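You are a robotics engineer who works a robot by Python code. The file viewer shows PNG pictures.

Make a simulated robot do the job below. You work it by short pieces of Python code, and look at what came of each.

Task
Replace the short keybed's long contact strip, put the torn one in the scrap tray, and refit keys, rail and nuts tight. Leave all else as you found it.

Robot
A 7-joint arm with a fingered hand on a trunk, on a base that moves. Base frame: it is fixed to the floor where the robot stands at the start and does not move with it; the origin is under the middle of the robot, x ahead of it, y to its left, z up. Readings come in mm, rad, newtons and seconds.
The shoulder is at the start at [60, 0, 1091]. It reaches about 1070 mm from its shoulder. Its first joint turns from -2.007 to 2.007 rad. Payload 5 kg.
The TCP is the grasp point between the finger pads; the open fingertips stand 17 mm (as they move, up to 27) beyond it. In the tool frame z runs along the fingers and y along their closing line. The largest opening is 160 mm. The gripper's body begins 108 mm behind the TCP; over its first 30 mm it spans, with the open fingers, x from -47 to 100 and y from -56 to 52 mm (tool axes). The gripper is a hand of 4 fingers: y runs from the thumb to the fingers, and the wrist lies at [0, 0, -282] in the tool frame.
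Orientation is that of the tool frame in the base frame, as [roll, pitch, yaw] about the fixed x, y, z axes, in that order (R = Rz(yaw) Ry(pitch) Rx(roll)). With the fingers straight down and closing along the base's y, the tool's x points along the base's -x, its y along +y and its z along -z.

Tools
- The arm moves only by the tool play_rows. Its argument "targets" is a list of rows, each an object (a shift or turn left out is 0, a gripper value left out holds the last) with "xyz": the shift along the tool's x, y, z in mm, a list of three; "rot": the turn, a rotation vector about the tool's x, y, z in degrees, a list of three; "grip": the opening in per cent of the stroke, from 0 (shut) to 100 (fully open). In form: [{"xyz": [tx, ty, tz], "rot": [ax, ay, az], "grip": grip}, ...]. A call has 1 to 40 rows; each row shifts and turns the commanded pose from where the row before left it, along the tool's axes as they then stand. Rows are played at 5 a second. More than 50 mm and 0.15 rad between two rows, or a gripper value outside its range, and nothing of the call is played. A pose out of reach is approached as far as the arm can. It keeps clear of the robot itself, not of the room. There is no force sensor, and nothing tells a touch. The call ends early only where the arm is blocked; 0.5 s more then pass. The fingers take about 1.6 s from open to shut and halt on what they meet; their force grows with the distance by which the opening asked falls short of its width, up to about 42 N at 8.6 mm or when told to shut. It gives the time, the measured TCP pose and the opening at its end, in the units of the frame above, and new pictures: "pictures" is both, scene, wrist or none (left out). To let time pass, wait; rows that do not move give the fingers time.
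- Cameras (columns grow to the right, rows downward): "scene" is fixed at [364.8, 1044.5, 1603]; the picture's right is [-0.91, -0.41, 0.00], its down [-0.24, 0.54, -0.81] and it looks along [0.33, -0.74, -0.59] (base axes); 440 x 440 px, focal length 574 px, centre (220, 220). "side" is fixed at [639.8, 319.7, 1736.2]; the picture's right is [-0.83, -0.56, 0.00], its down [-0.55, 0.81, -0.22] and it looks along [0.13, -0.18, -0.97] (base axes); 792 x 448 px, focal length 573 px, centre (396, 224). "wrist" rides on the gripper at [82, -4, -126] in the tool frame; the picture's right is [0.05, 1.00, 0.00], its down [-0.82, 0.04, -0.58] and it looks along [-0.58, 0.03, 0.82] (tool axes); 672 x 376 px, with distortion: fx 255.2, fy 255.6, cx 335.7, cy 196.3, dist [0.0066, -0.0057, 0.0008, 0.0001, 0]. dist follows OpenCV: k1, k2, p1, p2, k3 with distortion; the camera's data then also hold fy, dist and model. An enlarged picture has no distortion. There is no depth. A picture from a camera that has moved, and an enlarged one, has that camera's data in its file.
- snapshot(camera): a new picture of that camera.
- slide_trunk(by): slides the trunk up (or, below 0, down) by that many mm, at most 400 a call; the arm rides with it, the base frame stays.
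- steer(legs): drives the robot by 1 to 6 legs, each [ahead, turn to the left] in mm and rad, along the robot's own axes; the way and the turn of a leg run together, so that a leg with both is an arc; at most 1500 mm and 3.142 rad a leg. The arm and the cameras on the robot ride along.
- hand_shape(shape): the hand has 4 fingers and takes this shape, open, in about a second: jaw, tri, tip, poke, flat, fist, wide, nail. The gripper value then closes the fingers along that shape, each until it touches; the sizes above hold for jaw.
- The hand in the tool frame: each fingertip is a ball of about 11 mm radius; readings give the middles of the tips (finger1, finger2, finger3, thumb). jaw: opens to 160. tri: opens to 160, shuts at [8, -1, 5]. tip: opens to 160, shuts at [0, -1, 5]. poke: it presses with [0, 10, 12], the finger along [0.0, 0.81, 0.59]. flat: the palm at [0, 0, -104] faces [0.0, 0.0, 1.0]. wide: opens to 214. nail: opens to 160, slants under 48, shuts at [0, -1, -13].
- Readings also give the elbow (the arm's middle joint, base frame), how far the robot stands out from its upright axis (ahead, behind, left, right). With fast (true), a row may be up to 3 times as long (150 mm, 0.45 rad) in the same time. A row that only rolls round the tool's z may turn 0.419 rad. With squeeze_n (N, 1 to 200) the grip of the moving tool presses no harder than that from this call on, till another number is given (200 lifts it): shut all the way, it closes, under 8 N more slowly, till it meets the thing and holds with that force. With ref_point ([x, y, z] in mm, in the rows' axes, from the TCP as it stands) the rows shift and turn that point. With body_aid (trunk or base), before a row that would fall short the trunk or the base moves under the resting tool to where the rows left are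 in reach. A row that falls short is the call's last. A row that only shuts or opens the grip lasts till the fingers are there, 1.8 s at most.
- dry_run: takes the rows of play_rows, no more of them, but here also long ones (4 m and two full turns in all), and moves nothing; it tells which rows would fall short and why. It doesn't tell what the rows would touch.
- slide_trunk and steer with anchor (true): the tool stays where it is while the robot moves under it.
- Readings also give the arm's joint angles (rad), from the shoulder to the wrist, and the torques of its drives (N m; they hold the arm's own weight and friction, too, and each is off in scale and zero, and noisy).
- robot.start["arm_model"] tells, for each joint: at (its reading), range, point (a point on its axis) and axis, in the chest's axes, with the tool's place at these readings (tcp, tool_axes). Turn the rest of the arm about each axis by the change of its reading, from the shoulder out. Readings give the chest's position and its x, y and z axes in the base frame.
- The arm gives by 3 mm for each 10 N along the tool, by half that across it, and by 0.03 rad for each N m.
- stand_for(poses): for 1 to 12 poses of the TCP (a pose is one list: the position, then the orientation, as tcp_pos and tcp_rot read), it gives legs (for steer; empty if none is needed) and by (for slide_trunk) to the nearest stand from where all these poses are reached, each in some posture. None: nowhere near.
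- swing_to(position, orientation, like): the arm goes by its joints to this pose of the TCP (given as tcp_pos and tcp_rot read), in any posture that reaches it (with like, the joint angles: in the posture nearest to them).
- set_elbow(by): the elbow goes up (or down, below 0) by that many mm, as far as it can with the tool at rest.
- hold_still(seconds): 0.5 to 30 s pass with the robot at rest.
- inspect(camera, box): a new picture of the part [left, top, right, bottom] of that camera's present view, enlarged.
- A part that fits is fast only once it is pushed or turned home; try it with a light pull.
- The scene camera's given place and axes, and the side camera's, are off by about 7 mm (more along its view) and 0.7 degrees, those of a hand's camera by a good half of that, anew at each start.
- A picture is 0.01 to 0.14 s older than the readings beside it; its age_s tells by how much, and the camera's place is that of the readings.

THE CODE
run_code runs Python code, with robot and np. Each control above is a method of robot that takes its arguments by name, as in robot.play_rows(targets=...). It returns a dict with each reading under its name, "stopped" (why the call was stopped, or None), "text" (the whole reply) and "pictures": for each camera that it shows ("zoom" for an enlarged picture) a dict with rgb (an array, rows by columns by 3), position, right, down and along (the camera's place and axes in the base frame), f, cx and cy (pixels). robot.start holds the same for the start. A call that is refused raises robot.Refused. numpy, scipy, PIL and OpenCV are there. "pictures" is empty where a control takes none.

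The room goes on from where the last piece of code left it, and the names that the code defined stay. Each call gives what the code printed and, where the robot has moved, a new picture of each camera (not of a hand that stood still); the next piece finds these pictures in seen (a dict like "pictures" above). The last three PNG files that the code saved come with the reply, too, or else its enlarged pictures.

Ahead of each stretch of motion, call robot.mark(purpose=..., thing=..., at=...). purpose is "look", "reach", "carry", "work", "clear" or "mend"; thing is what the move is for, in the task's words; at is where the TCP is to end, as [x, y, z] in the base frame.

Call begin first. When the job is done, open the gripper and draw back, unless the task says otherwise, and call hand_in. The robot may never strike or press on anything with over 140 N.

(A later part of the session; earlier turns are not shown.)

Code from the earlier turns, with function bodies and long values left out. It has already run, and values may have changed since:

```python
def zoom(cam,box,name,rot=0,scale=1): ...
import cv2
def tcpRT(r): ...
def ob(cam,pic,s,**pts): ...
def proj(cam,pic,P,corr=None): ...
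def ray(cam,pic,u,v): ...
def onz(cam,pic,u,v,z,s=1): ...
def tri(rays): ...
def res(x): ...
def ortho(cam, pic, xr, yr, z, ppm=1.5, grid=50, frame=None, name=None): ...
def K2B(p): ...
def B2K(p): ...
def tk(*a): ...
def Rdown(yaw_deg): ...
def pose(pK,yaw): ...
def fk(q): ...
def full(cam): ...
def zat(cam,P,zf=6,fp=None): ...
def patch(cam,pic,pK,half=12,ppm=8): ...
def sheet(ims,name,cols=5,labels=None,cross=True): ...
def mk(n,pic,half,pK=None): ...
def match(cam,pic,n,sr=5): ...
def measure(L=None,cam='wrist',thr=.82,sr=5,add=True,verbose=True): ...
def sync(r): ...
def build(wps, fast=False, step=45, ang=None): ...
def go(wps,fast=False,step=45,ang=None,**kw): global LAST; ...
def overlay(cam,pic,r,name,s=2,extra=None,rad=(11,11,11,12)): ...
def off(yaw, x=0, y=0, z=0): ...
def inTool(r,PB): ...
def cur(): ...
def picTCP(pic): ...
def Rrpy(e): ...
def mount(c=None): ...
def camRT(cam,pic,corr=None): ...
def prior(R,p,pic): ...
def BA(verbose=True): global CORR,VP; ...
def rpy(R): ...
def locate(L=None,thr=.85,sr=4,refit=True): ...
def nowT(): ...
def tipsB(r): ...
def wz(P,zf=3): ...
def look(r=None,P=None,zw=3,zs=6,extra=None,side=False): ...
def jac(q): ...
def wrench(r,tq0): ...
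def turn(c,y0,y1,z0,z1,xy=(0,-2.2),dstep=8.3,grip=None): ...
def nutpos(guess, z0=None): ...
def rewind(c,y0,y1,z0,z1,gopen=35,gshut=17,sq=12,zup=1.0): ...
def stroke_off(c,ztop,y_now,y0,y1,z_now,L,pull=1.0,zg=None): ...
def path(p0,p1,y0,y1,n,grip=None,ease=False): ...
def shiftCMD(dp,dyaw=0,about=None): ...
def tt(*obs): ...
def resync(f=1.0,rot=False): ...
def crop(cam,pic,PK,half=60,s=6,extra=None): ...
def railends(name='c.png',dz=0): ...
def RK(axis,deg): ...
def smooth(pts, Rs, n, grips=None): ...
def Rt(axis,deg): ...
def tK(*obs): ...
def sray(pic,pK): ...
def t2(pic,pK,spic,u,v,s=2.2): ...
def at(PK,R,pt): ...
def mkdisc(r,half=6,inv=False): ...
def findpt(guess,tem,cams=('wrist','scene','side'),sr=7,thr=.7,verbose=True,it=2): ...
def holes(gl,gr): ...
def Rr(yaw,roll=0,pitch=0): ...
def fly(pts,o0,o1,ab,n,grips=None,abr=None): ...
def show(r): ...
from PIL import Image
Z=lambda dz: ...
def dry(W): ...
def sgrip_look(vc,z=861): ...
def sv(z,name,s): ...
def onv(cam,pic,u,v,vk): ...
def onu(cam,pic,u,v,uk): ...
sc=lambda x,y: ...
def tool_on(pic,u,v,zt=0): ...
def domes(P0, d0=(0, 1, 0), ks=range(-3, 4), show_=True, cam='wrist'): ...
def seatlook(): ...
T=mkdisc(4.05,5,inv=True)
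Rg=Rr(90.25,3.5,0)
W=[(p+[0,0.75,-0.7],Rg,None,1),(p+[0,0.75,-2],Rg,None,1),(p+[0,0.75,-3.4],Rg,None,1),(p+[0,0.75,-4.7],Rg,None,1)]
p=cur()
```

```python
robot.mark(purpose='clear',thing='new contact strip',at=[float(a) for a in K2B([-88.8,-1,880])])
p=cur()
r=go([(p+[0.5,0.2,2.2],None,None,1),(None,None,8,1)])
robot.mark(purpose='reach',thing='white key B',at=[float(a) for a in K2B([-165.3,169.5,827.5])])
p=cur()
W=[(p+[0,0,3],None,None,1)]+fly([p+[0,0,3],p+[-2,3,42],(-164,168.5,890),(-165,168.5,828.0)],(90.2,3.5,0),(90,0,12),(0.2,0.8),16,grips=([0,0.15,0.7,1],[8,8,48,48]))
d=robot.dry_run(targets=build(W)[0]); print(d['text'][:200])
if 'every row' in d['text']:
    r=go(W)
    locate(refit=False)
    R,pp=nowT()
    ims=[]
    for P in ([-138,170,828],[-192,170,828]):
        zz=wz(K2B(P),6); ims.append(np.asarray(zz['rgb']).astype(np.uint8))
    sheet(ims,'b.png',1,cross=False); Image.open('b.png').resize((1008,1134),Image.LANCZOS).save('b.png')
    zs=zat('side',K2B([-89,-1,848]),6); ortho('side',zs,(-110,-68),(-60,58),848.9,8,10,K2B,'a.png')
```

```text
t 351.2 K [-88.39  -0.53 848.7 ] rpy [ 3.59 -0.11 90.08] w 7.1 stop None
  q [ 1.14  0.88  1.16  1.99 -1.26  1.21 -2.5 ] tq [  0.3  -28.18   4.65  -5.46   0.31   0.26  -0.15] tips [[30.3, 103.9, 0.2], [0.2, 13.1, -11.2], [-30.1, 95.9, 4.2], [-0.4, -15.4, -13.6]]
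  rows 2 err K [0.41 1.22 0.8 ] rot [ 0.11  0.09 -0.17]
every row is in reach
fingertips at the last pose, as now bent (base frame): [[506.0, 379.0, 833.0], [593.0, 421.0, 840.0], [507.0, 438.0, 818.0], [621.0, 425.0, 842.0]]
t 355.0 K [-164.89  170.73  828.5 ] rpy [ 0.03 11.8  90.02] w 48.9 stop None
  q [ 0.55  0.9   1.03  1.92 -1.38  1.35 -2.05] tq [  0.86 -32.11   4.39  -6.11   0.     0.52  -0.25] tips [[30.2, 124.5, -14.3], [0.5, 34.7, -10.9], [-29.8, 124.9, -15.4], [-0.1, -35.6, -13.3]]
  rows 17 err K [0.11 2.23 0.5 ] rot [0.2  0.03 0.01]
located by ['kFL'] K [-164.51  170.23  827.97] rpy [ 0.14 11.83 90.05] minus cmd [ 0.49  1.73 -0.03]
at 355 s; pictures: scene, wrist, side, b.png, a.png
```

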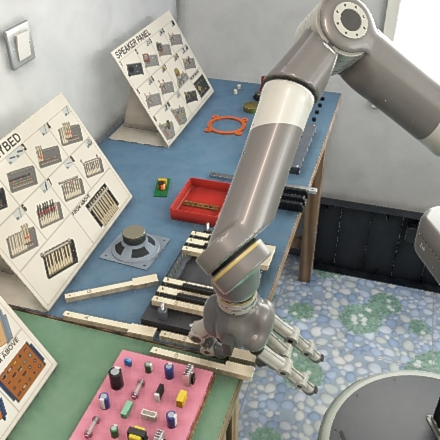

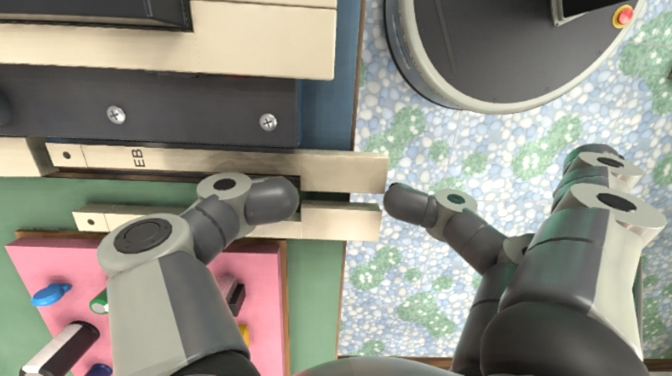

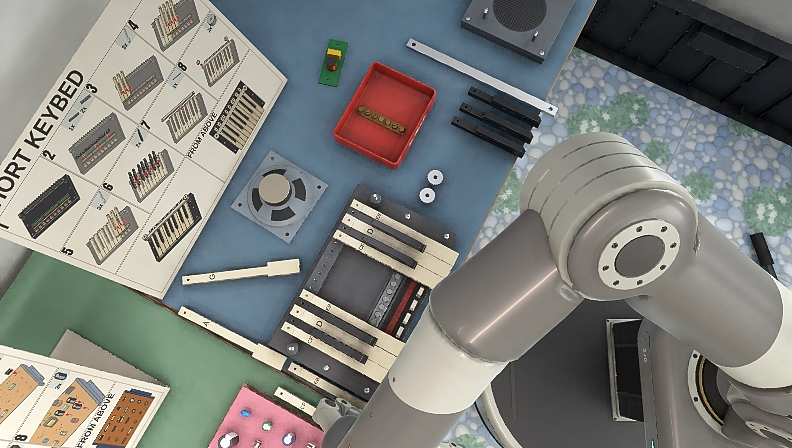

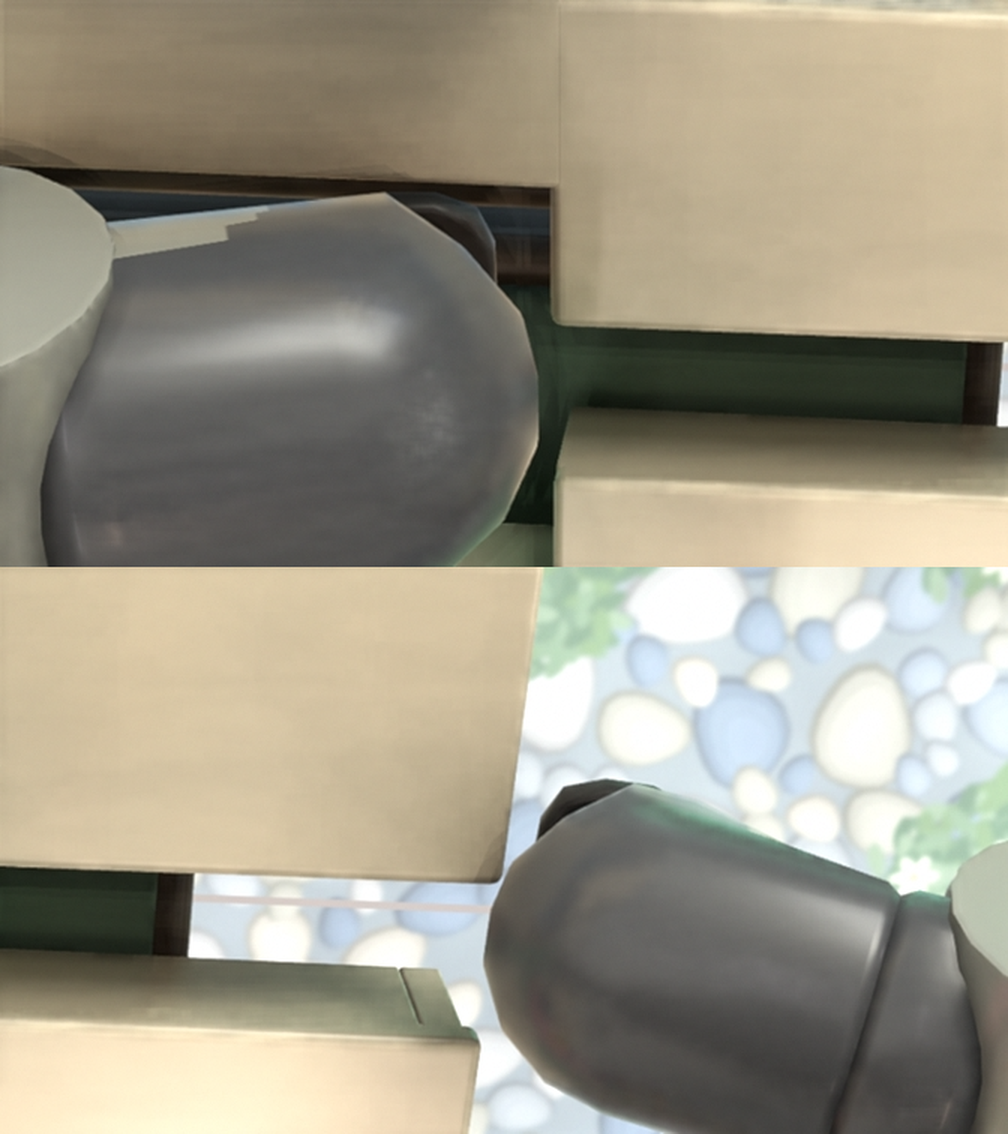

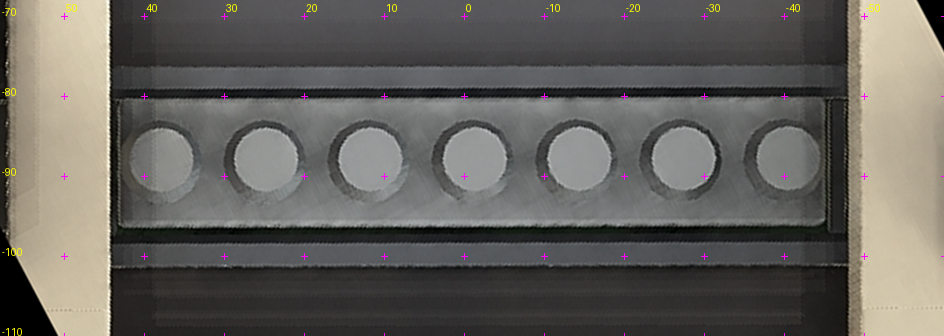

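```python
zp=zat('side',K2B([19,-1,865]),6); ortho('side',zp,(5,33),(-62,60),870.4,9,10,K2B,'a.png')
p=cur()
r=go([(p+[-0.3,-0.5,-0.7],None,None,1),(None,None,None,1),(None,None,0,1)],squeeze_n=14)
robot.mark(purpose='carry',thing='white key B',at=[float(a) for a in K2B([-130.9,-26.7,860.4])])
p=cur()
r=go([(p+[0,0,3],None,None,1),(p+[0,0,8],None,None,1),(p+[0,0,15],None,None,1)])
locate(refit=False); R,pp=nowT(); pk=B2K(pp)
KH=mkdisc(2.1,4)
h=findpt(pk+[149.9,-13.6,3.8],KH,sr=5); print('hole rel TCP',h-pk,'rpy',rpy(R))
zz=wz(K2B(pk+[110,-13,3]),3); sv(zz,'b.png',1.7)
ims=[]
for P in (pk+[27,0,0],pk+[-27,0,0]):
    zz=wz(K2B(P),6); ims.append(np.asarray(zz['rgb']).astype(np.uint8))
sheet(ims,'c.png',1,cross=False)
```

```text
t 356.5 K [-166.02  168.75  829.1 ] rpy [ 0.03 11.8  90.02] w 39.3 stop None
  q [ 0.55  0.89  1.04  1.92 -1.38  1.35 -2.05] tq [  0.56 -30.71   3.68  -5.96   0.02   0.53  -0.27] tips [[30.1, 111.2, -5.2], [0.3, 30.9, -11.3], [-30.5, 113.5, -6.6], [-0.5, -33.2, -12.9]]
  rows 3 err K [-0.72  0.75  1.8 ] rot [0.2  0.03 0.01]
t 357.5 K [-165.93  169.54  842.7 ] rpy [ 0.03 11.63 90.02] w 39.3 stop None
  q [ 0.56  0.87  1.05  1.92 -1.36  1.37 -2.07] tq [  0.33 -30.68   3.98  -6.74  -0.08   0.7   -0.26] tips [[30.5, 94.5, 4.3], [0.3, 30.9, -11.3], [-30.0, 95.2, 4.9], [-0.5, -33.2, -12.9]]
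  rows 3 err K [-0.63  1.54  0.4 ] rot [0.37 0.03 0.01]
located by ['kFL', 'g1'] K [-165.79  169.79  842.82] rpy [ 0.08 11.68 90.03] minus cmd [-0.49  1.79  0.52]
['wrist 0.97', 'scene 0.98', 'side 0.99'] [-14.97 154.59 846.66] True
hole rel TCP [150.82 -15.2    3.84] rpy [ 0.08 11.68 90.03]
at 358 s; pictures: scene, wrist, side, a.png, b.png, c.png
```

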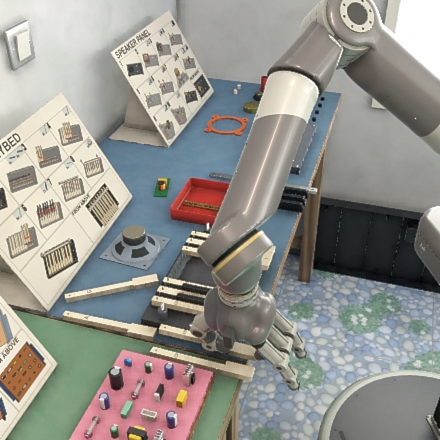

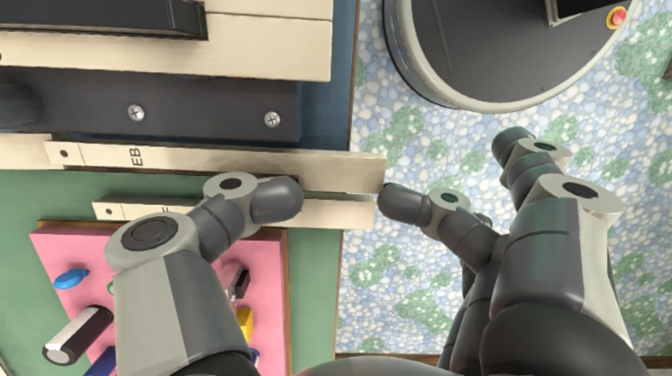

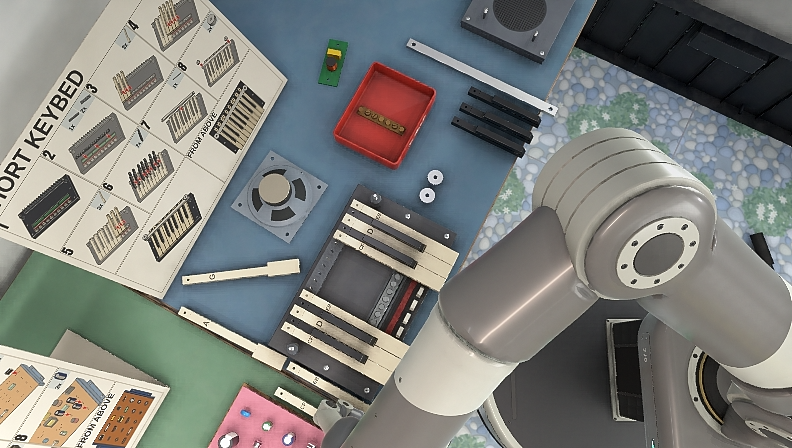

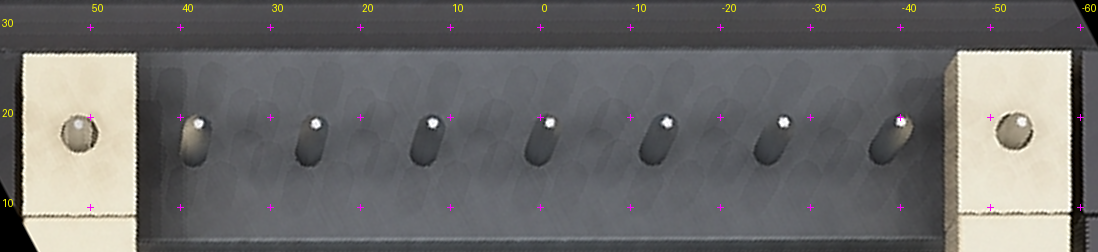

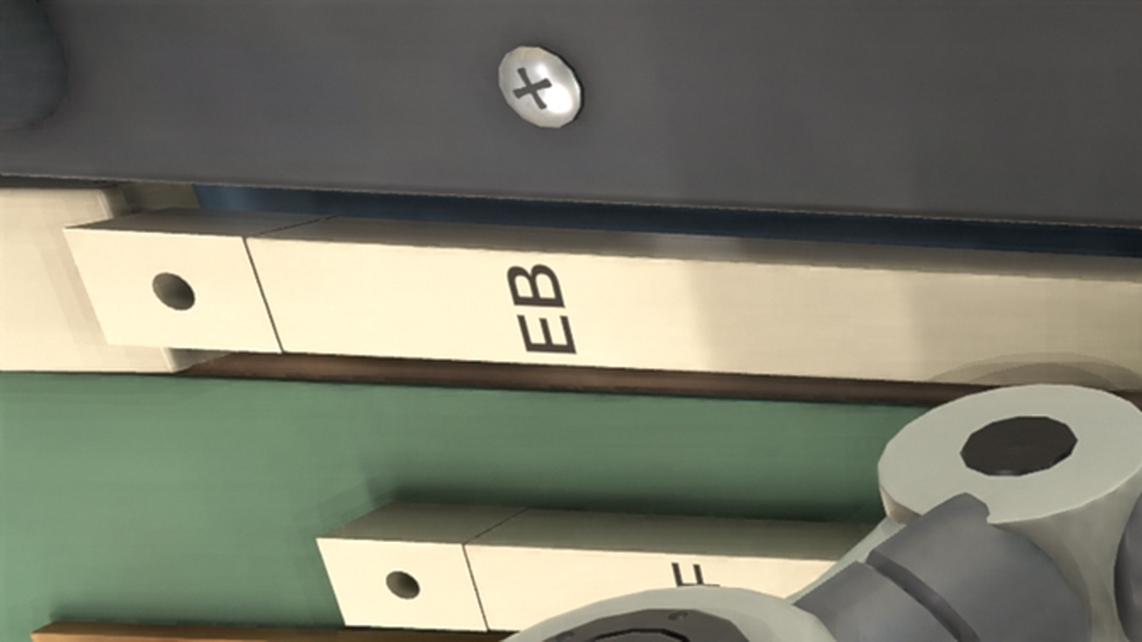

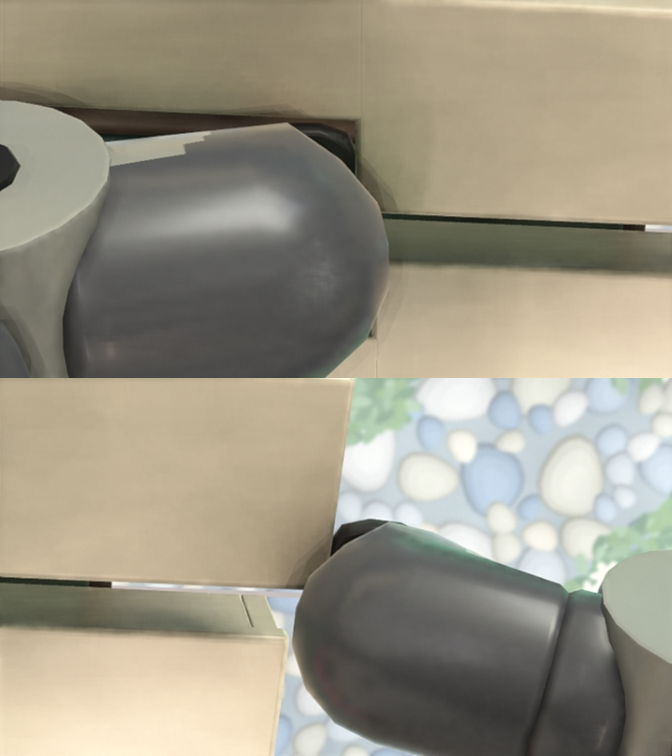

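```python
def edge(P,dirn,half=4,cam='wrist',L=6):
    # position of the strongest edge along K direction dirn ('u' or 'v') near P (plane z=P[2])
    P=np.array(P,float); pic=wz(K2B(P),6) if cam=='wrist' else zat(cam,K2B(P),6)
    s=np.arange(-half,half,0.04); t=np.linspace(-L/2,L/2,25)
    e1,e2=(np.array([0,1.,0]),np.array([1.,0,0])) if dirn=='v' else (np.array([1.,0,0]),np.array([0,1.,0]))
    Q=P+s[:,None,None]*e1+t[None,:,None]*e2
    uv=proj(cam,pic,K2B(Q.reshape(-1,3)).reshape(Q.shape)).astype(np.float32)-0.5
    g=cv2.remap(cv2.cvtColor(np.asarray(pic['rgb']).astype(np.uint8),cv2.COLOR_RGB2GRAY).astype(np.float32),uv[...,0],uv[...,1],cv2.INTER_LINEAR).mean(1)
    from scipy.ndimage import gaussian_filter1d
    d=gaussian_filter1d(g,3,order=1); i=np.abs(d).argmax()
    return round(float(P[1 if dirn=='v' else 0]+s[i]),2),round(float(d[i]),1)
R,pp=nowT(); pk=B2K(pp); zt=pk[2]+3.7
for du,v0 in ((5,2),(-12,2),(30,-8.3),(80,-8.6),(140,-9)):
    e=edge([pk[0]+du,pk[1]+v0,zt],'v',2); print(du,e[0]-pk[1],e[1])
print('shoulder',edge([pk[0]+24,pk[1]-6,zt],'u',2,L=2)[0]-pk[0])
ortho('wrist',wz(K2B(pk+[60,-10,3.7]),1.6),(pk[0]-35,pk[0]+165),(pk[1]-30,pk[1]+12),zt,6,10,K2B).rotate(-90,expand=True).save('a.png')
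```

```text
5 0.7977904981899826 -14.5
-12 0.7577904981899906 6.4
30 -8.662209501810025 -4.9
80 -8.722209501810028 -16.7
140 -8.802209501810012 -19.4
shoulder 24.28153440392103
at 358 s; pictures: a.png
```

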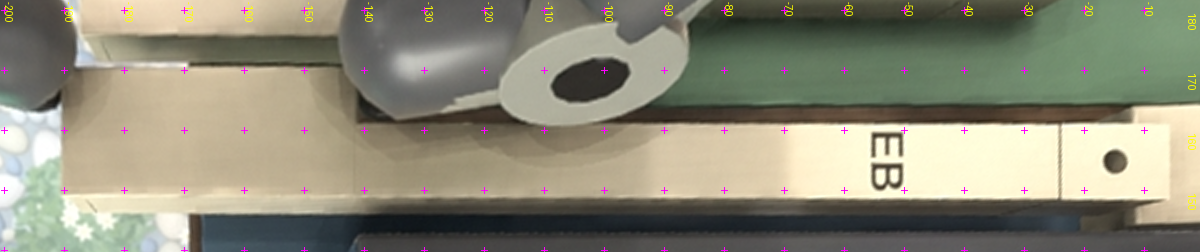

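```python
p=cur()
W=fly([p,(-165,168.3,899),(-131.1,-26.3,897),(-131.1,-26.3,881)],(90,0,12),(90,0,12),(0,1),16)
d=robot.dry_run(targets=build(W)[0]); print(d['text'][:200])
def keycheck(rel,pin,cams=('wrist','scene','side')):
    locate(refit=False); R,pp=nowT(); pk=B2K(pp)
    h=findpt(pk+rel,KH,cams=cams,sr=4); print('hole',h,'rel',h-pk,'pin-hole',np.array(pin)-h[:2],'bottom z',h[2]-11)
    zz=wz(K2B([pin[0],pin[1],h[2]-8]),5); zc=zat('scene',K2B([pin[0],pin[1],h[2]-8]),6)
    sv(zz,'b.png',1.6); Image.fromarray(crop('scene',zc,[pin[0]-8,pin[1],h[2]-8],95,5)).save('a.png')
    return h,pk
if 'every row' in d['text']:
    r=go(W)
    h,pk=keycheck(np.array([150.8,-15.1,3.8]),(19.5,-40.1))
    print('head left edge',edge([pk[0]+5,pk[1]+0.8,pk[2]+3.7],'v',2),'C2 head left edge',edge([pk[0]+5,-47,863.9],'v',2))
```

```text
every row is in reach
fingertips at the last pose, as now bent (base frame): [[572.0, 190.0, 883.0], [631.0, 229.0, 892.0], [564.0, 248.0, 871.0], [694.0, 237.0, 893.0]]
t 361.1 K [-130.77  -27.1   880.  ] rpy [-0.03 12.2  90.02] w 38.6 stop None
  q [ 1.1   0.68  1.16  2.14 -1.3   1.27 -2.38] tq [  0.34 -24.94   2.82  -7.28  -0.18   0.48  -0.22] tips [[30.5, 94.5, 4.3], [-0.6, 31.6, -11.6], [-30.0, 95.2, 4.9], [0.7, -33.3, -13.5]]
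  rows 16 err K [ 0.33 -0.8  -1.  ] rot [-0.2  -0.03  0.03]
located by ['kFL', 'kFR', 'tC2', 'tD2', 'tE2', 'g1', 'g2', 'g9'] K [-131.06  -25.91  880.4 ] rpy [ 0.06 12.1  90.02] minus cmd [ 0.04  0.39 -0.6 ]
['wrist 0.96', 'scene 0.97', 'side 0.97'] [ 18.93 -40.19 887.55] True
hole [ 18.93 -40.19 887.55] rel [150.   -14.28   7.14] pin-hole [0.57 0.09] bottom z 876.546776189346
head left edge (-25.03, -7.1) C2 head left edge (-47.64, -7.8)
at 361 s; pictures: scene, wrist, side, b.png, a.png
```

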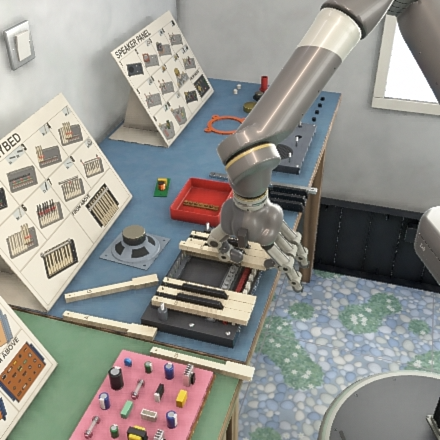

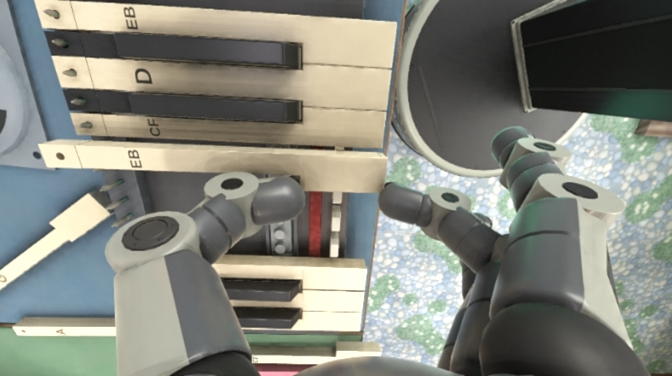

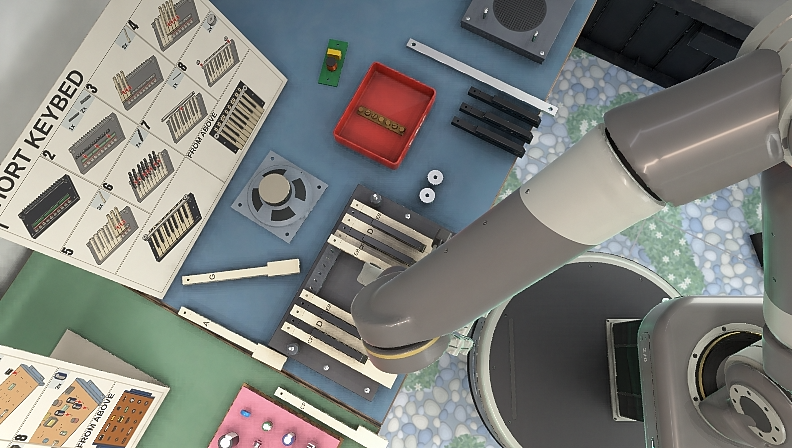

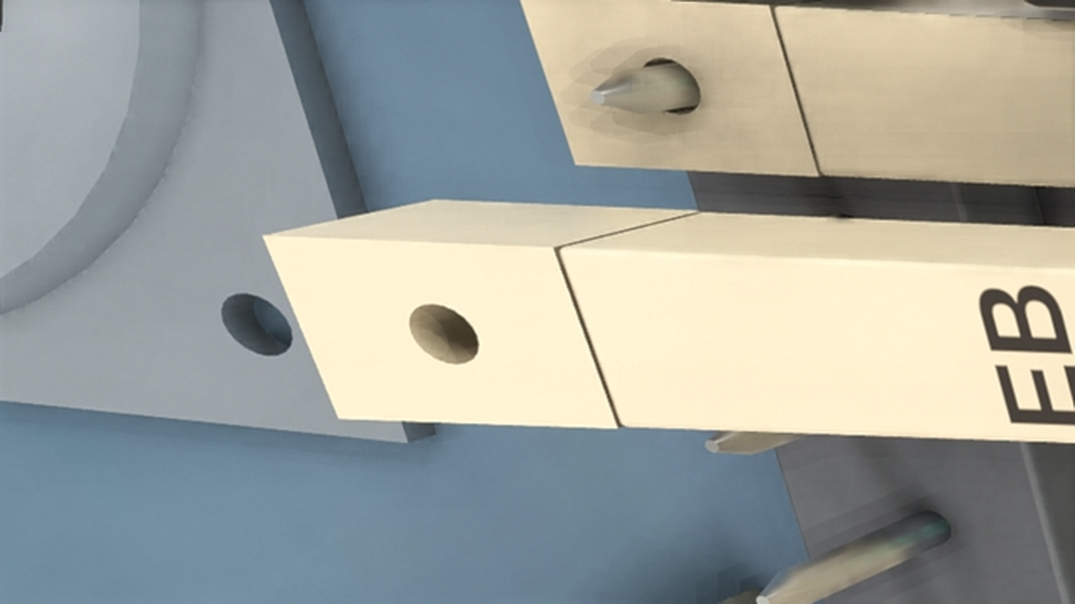

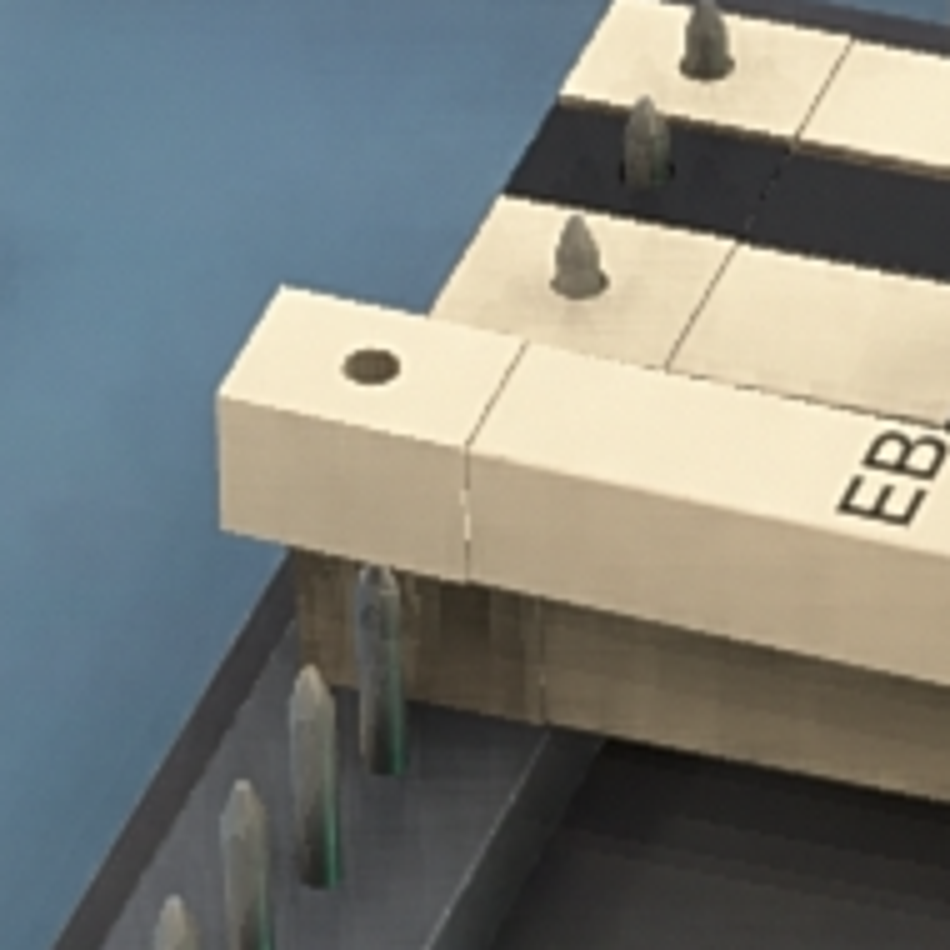

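```python
p=cur(); Rg=Rr(89.75,1.1,12)
W=[(p+[0.4,0.8,-0.5],Rg,None,1)]+[(p+[0.4,0.8,-dz],Rg,None,1) for dz in (2,4.5,7.5,11,14.5,17.5,19.6)]
r=go(W)
locate(refit=False); R,pp=nowT(); pk=B2K(pp)
zz=wz(K2B([-40,-40,863]),2.2); sv(zz,'b.png',1.8)
zc=zat('scene',K2B([-60,-40,862]),3.6); sv(zc,'a.png',2.5)
```

```text
t 363.2 K [-132.13  -25.74  862.1 ] rpy [ 1.01 12.09 89.73] w 38.7 stop None
  q [ 1.06  0.72  1.11  2.13 -1.32  1.25 -2.36] tq [  0.32 -24.82   3.29  -6.56  -0.07   0.14  -0.25] tips [[30.5, 94.5, 4.3], [-0.6, 31.6, -11.6], [-30.0, 95.2, 4.9], [-0.3, -32.3, -14.4]]
  rows 8 err K [-1.43 -0.24  0.7 ] rot [-0.09 -0.11 -0.23]
located by ['kFL', 'kFR', 'tB', 'tC2', 'tD2', 'g1', 'g2', 'g9'] K [-130.91  -24.84  861.56] rpy [ 0.97 12.05 89.8 ] minus cmd [-0.21  0.66  0.16]
at 363 s; pictures: scene, wrist, side, b.png, a.png
```

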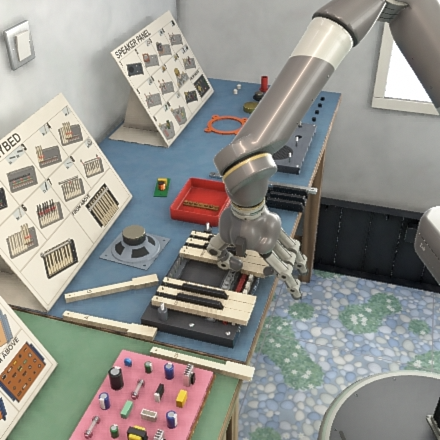

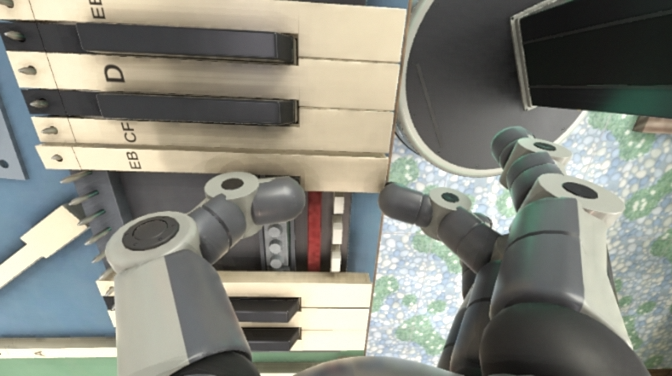

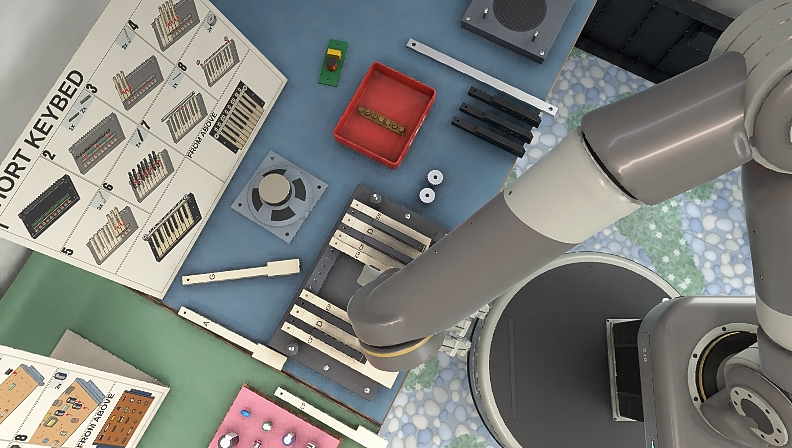

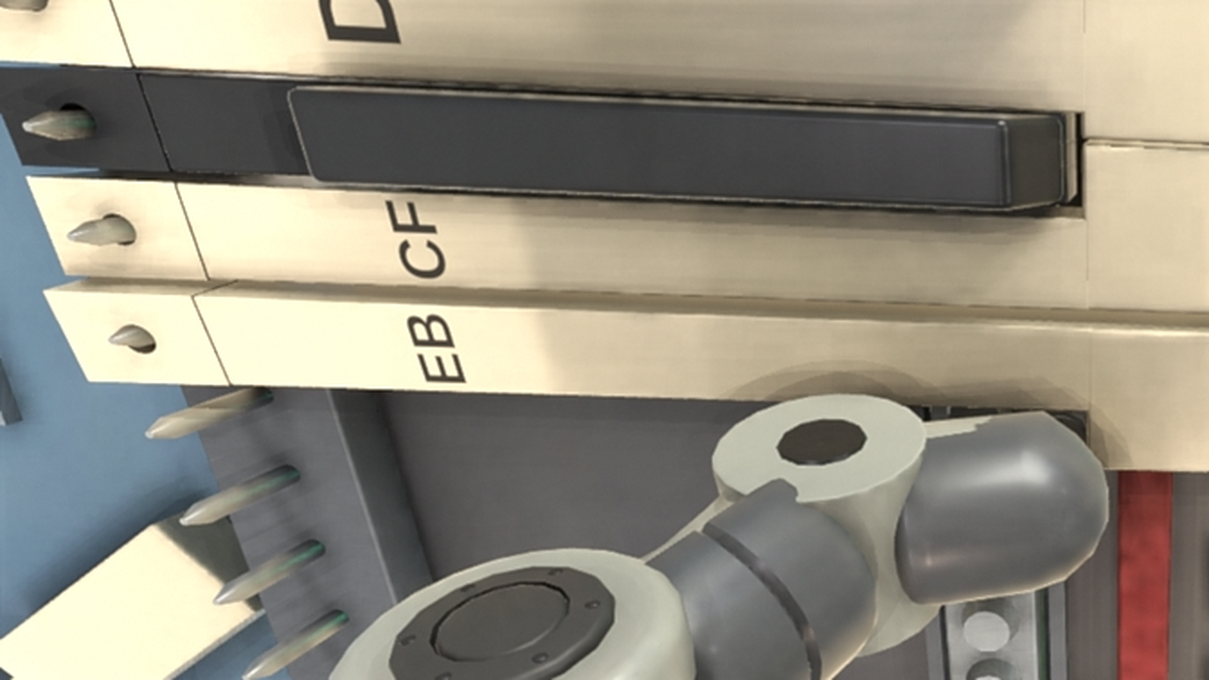

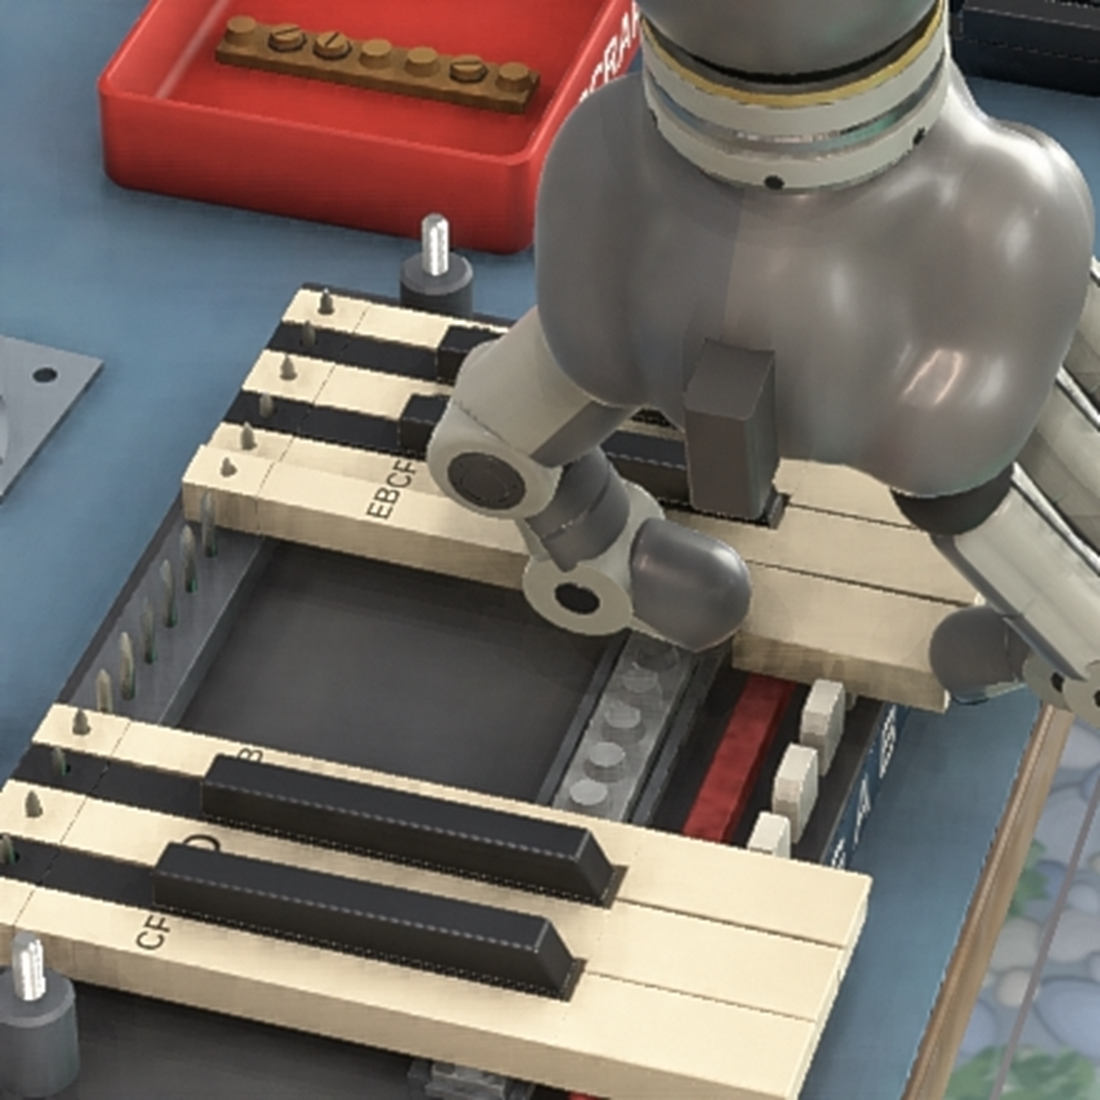

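```python
p=cur()
r=go([(p+[0,0,-1.8],None,None,1),(None,None,48,1)])
robot.mark(purpose='reach',thing='white key F',at=[float(a) for a in K2B([-165.4,183,827])])
p=cur()
W=fly([p,p+[0,2,31],(-165.5,181.2,890),(-165.7,181.2,827.3)],(89.75,1.1,12),(90,0,-12),(0.15,0.8),16)
d=robot.dry_run(targets=build(W)[0]); print(d['text'][:200])
if 'every row' in d['text']:
    r=go(W)
    locate(refit=False)
    ims=[]
    for P in ([-138,183,828],[-192,183,828]):
        zz=wz(K2B(P),6); ims.append(np.asarray(zz['rgb']).astype(np.uint8))
    sheet(ims,'b.png',1,cross=False); Image.open('b.png').resize((1008,1134),Image.LANCZOS).save('b.png')
    zc=zat('scene',K2B([-60,-30,862]),3.6); sv(zc,'a.png',2.5)
```

```text
t 364.5 K [-131.02  -25.77  858.8 ] rpy [ 0.95 12.09 89.73] w 48.7 stop None
  q [ 1.06  0.72  1.11  2.13 -1.33  1.25 -2.35] tq [  0.64 -26.22   3.15  -7.11  -0.12   0.59  -0.31] tips [[30.2, 107.1, -1.4], [0.1, 34.3, -10.5], [-30.5, 108.8, -3.2], [0.3, -36.3, -13.9]]
  rows 2 err K [-0.32 -0.27 -0.8 ] rot [-0.09 -0.17 -0.22]
every row is in reach
fingertips at the last pose, as now bent (base frame): [[501.0, 391.0, 824.0], [569.0, 426.0, 838.0], [492.0, 449.0, 837.0], [641.0, 434.0, 841.0]]
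t 368.2 K [-165.69  181.39  827.2 ] rpy [ -0.03 -12.32  89.79] w 48.7 stop None
  q [ 0.88  0.91  1.18  2.13 -1.3   0.86 -1.95] tq [  0.52 -27.7    4.71  -5.78  -0.03  -0.29  -0.18] tips [[30.2, 124.0, -14.8], [0.1, 34.3, -10.5], [-29.9, 124.2, -15.0], [0.3, -36.3, -13.9]]
  rows 16 err K [ 0.01  0.19 -0.1 ] rot [ 0.32 -0.03 -0.22]
located by ['kFL', 'g1'] K [-165.35  182.01  827.71] rpy [ -0.08 -12.34  89.81] minus cmd [0.35 0.81 0.41]
at 368 s; pictures: scene, wrist, side, b.png, a.png
```

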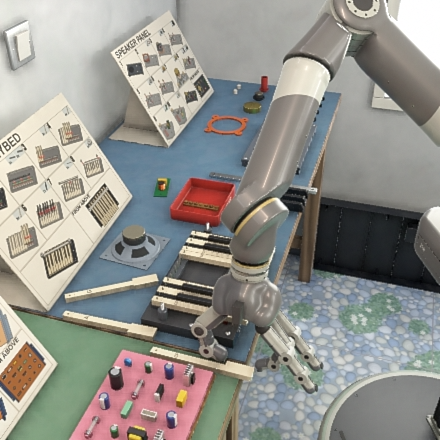

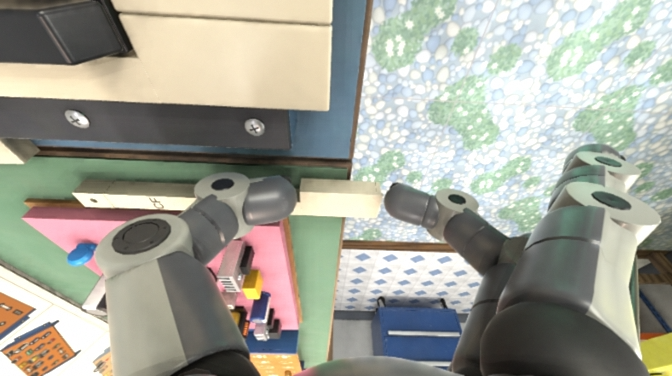

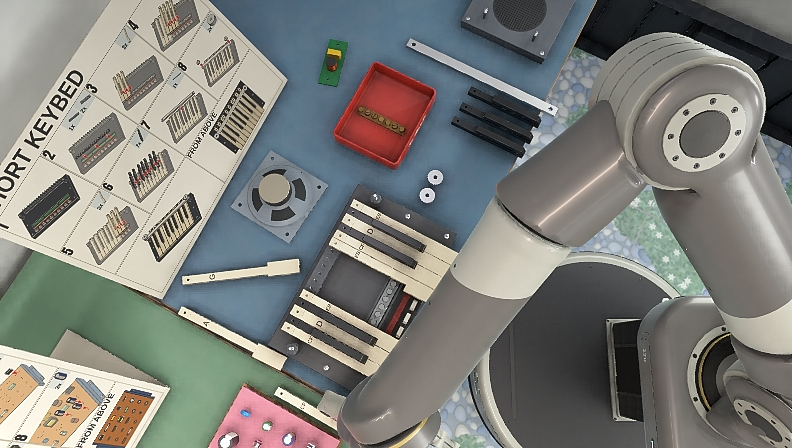

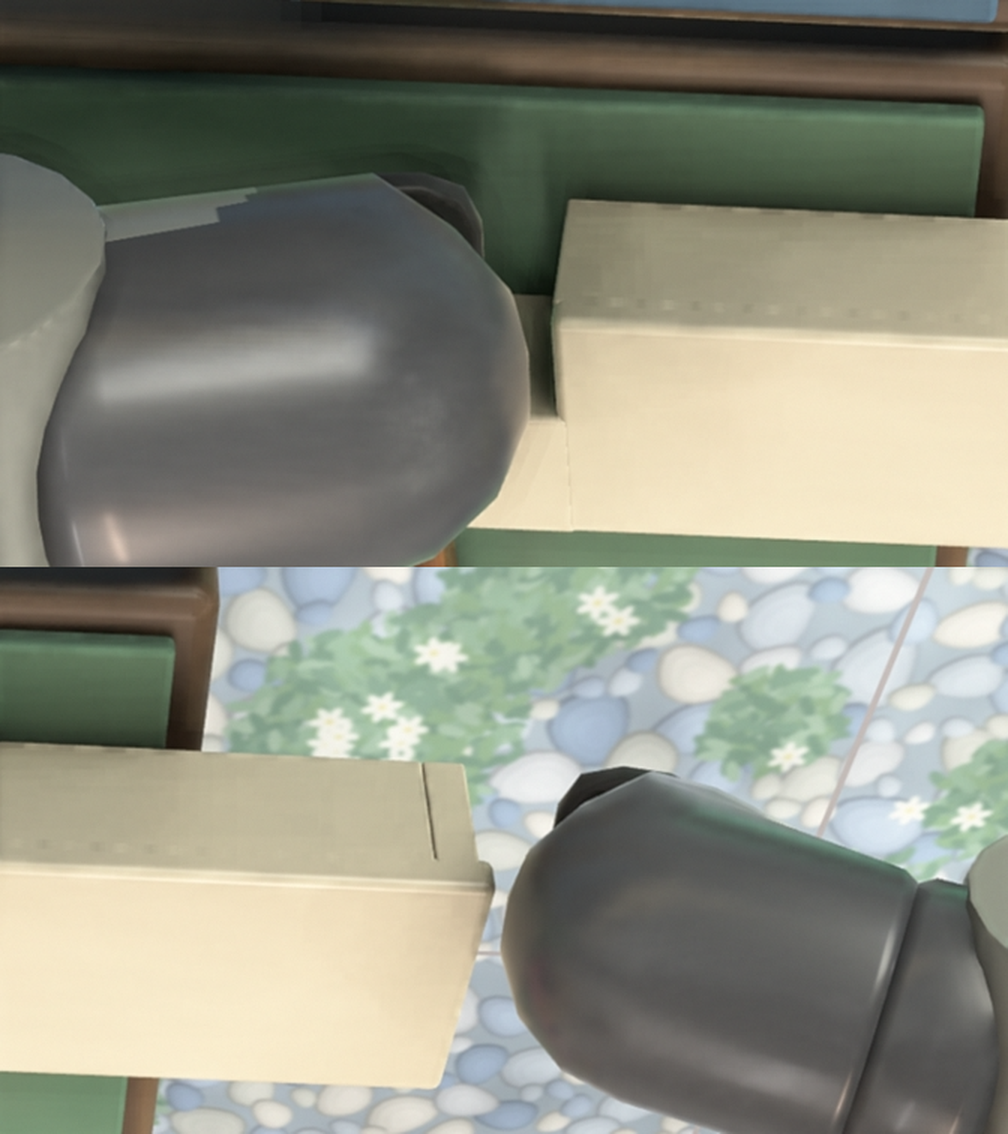

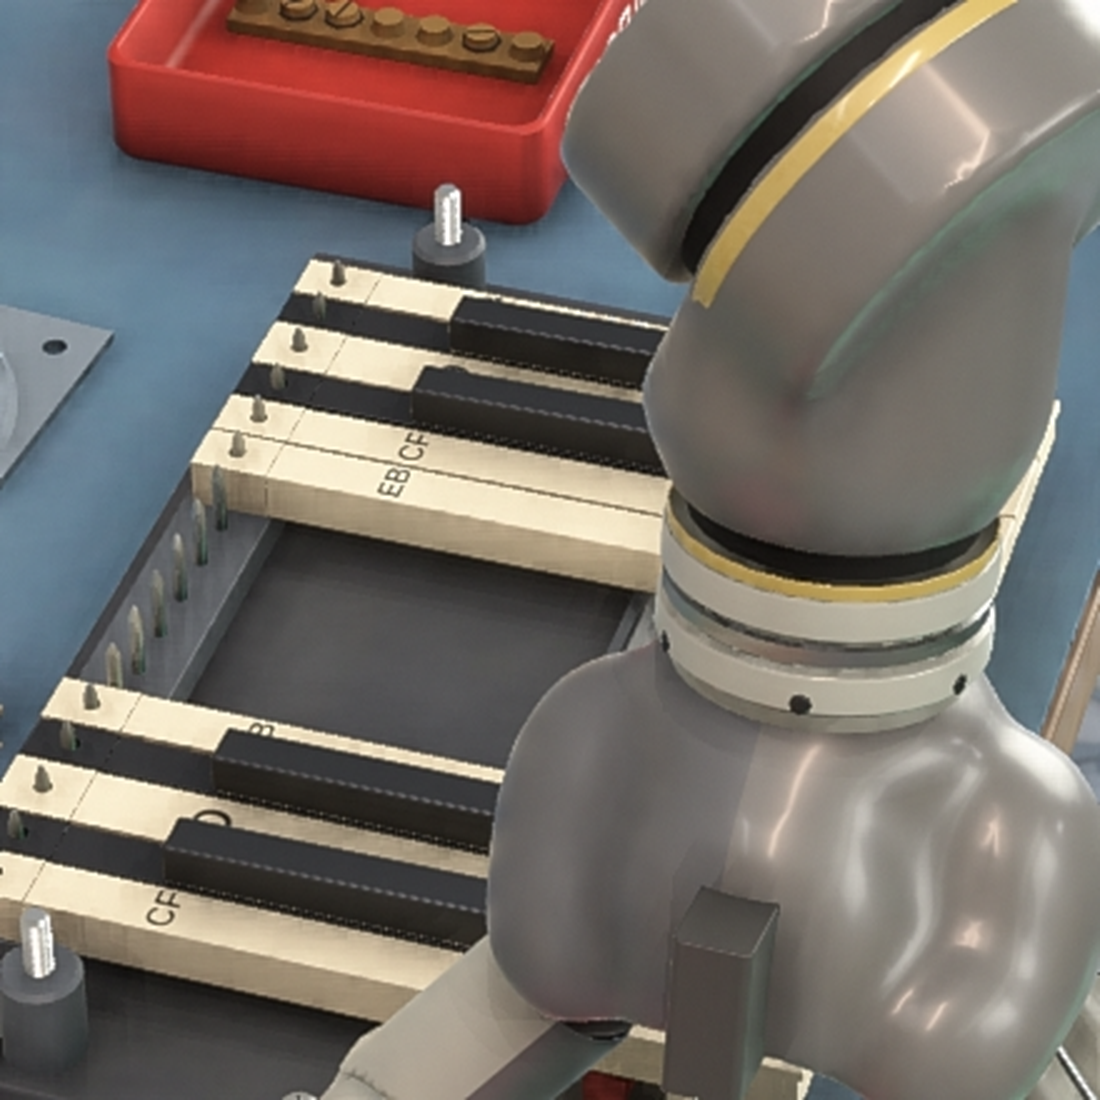

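```python
p=cur()
r=go([(p+[0,1.2,-0.5],None,None,1),(None,None,None,1),(None,None,0,1)],squeeze_n=14)
robot.mark(purpose='carry',thing='white key F',at=[float(a) for a in K2B([-131.1,23.8,860])])
p=cur()
W=fly([p,(-165.5,182,899),(-131.2,23.2,897),(-131.2,23.2,881)],(90,0,-12),(90,0.6,-12),(0.3,0.9),17)
W=[(p+[0,0,2.5],None,None,1)]+W
d=robot.dry_run(targets=build(W)[0]); print(d['text'][:200])
if 'every row' in d['text'] and 37<r['width']<42:
    r=go(W)
    h,pk=keycheck(np.array([150.5,14.3,4.5]),(19.35,38.0))
    print('head right edge',edge([pk[0]+5,pk[1]-1.8,pk[2]+3.9],'v',2))
```

```text
t 369.6 K [-165.65  181.79  828.1 ] rpy [  0.03 -12.32  89.96] w 39.9 stop None
  q [ 0.88  0.91  1.18  2.13 -1.3   0.86 -1.95] tq [  0.54 -25.32   4.03  -5.4    0.08   0.05  -0.25] tips [[30.2, 116.0, -7.8], [-0.5, 31.0, -11.8], [-29.1, 115.8, -7.6], [0.5, -33.4, -14.1]]
  rows 3 err K [ 0.05 -0.61  1.3 ] rot [ 0.32  0.03 -0.03]
every row is in reach
fingertips at the last pose, as now bent (base frame): [[544.0, 236.0, 883.0], [625.0, 274.0, 893.0], [538.0, 294.0, 895.0], [690.0, 280.0, 894.0]]
t 373.5 K [-132.24   23.59  880.3 ] rpy [  0.72 -12.09  89.85] w 38.9 stop None
  q [ 1.39  0.87  1.37  2.18 -1.17  1.03 -2.44] tq [  0.89 -24.53   5.22  -6.31   0.08  -0.11  -0.18] tips [[30.7, 95.0, 3.7], [0.4, 31.2, -11.7], [-29.5, 95.1, 4.2], [0.0, -32.4, -13.6]]
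  rows 18 err K [-1.04  0.39 -0.7 ] rot [ 0.09  0.11 -0.  ]
located by ['kFL', 'tB', 'tC2', 'g1'] K [-132.     23.93  880.48] rpy [  0.72 -12.09  89.83] minus cmd [-0.8   0.73 -0.52]
['wrist 0.98', 'scene 0.97', 'side 0.97'] [ 18.77  38.02 884.  ] True
hole [ 18.77  38.02 884.  ] rel [150.77  14.09   3.53] pin-hole [ 0.58 -0.02] bottom z 873.0043025148259
head right edge (21.85, 1.1)
at 374 s; pictures: scene, wrist, side, b.png, a.png
```

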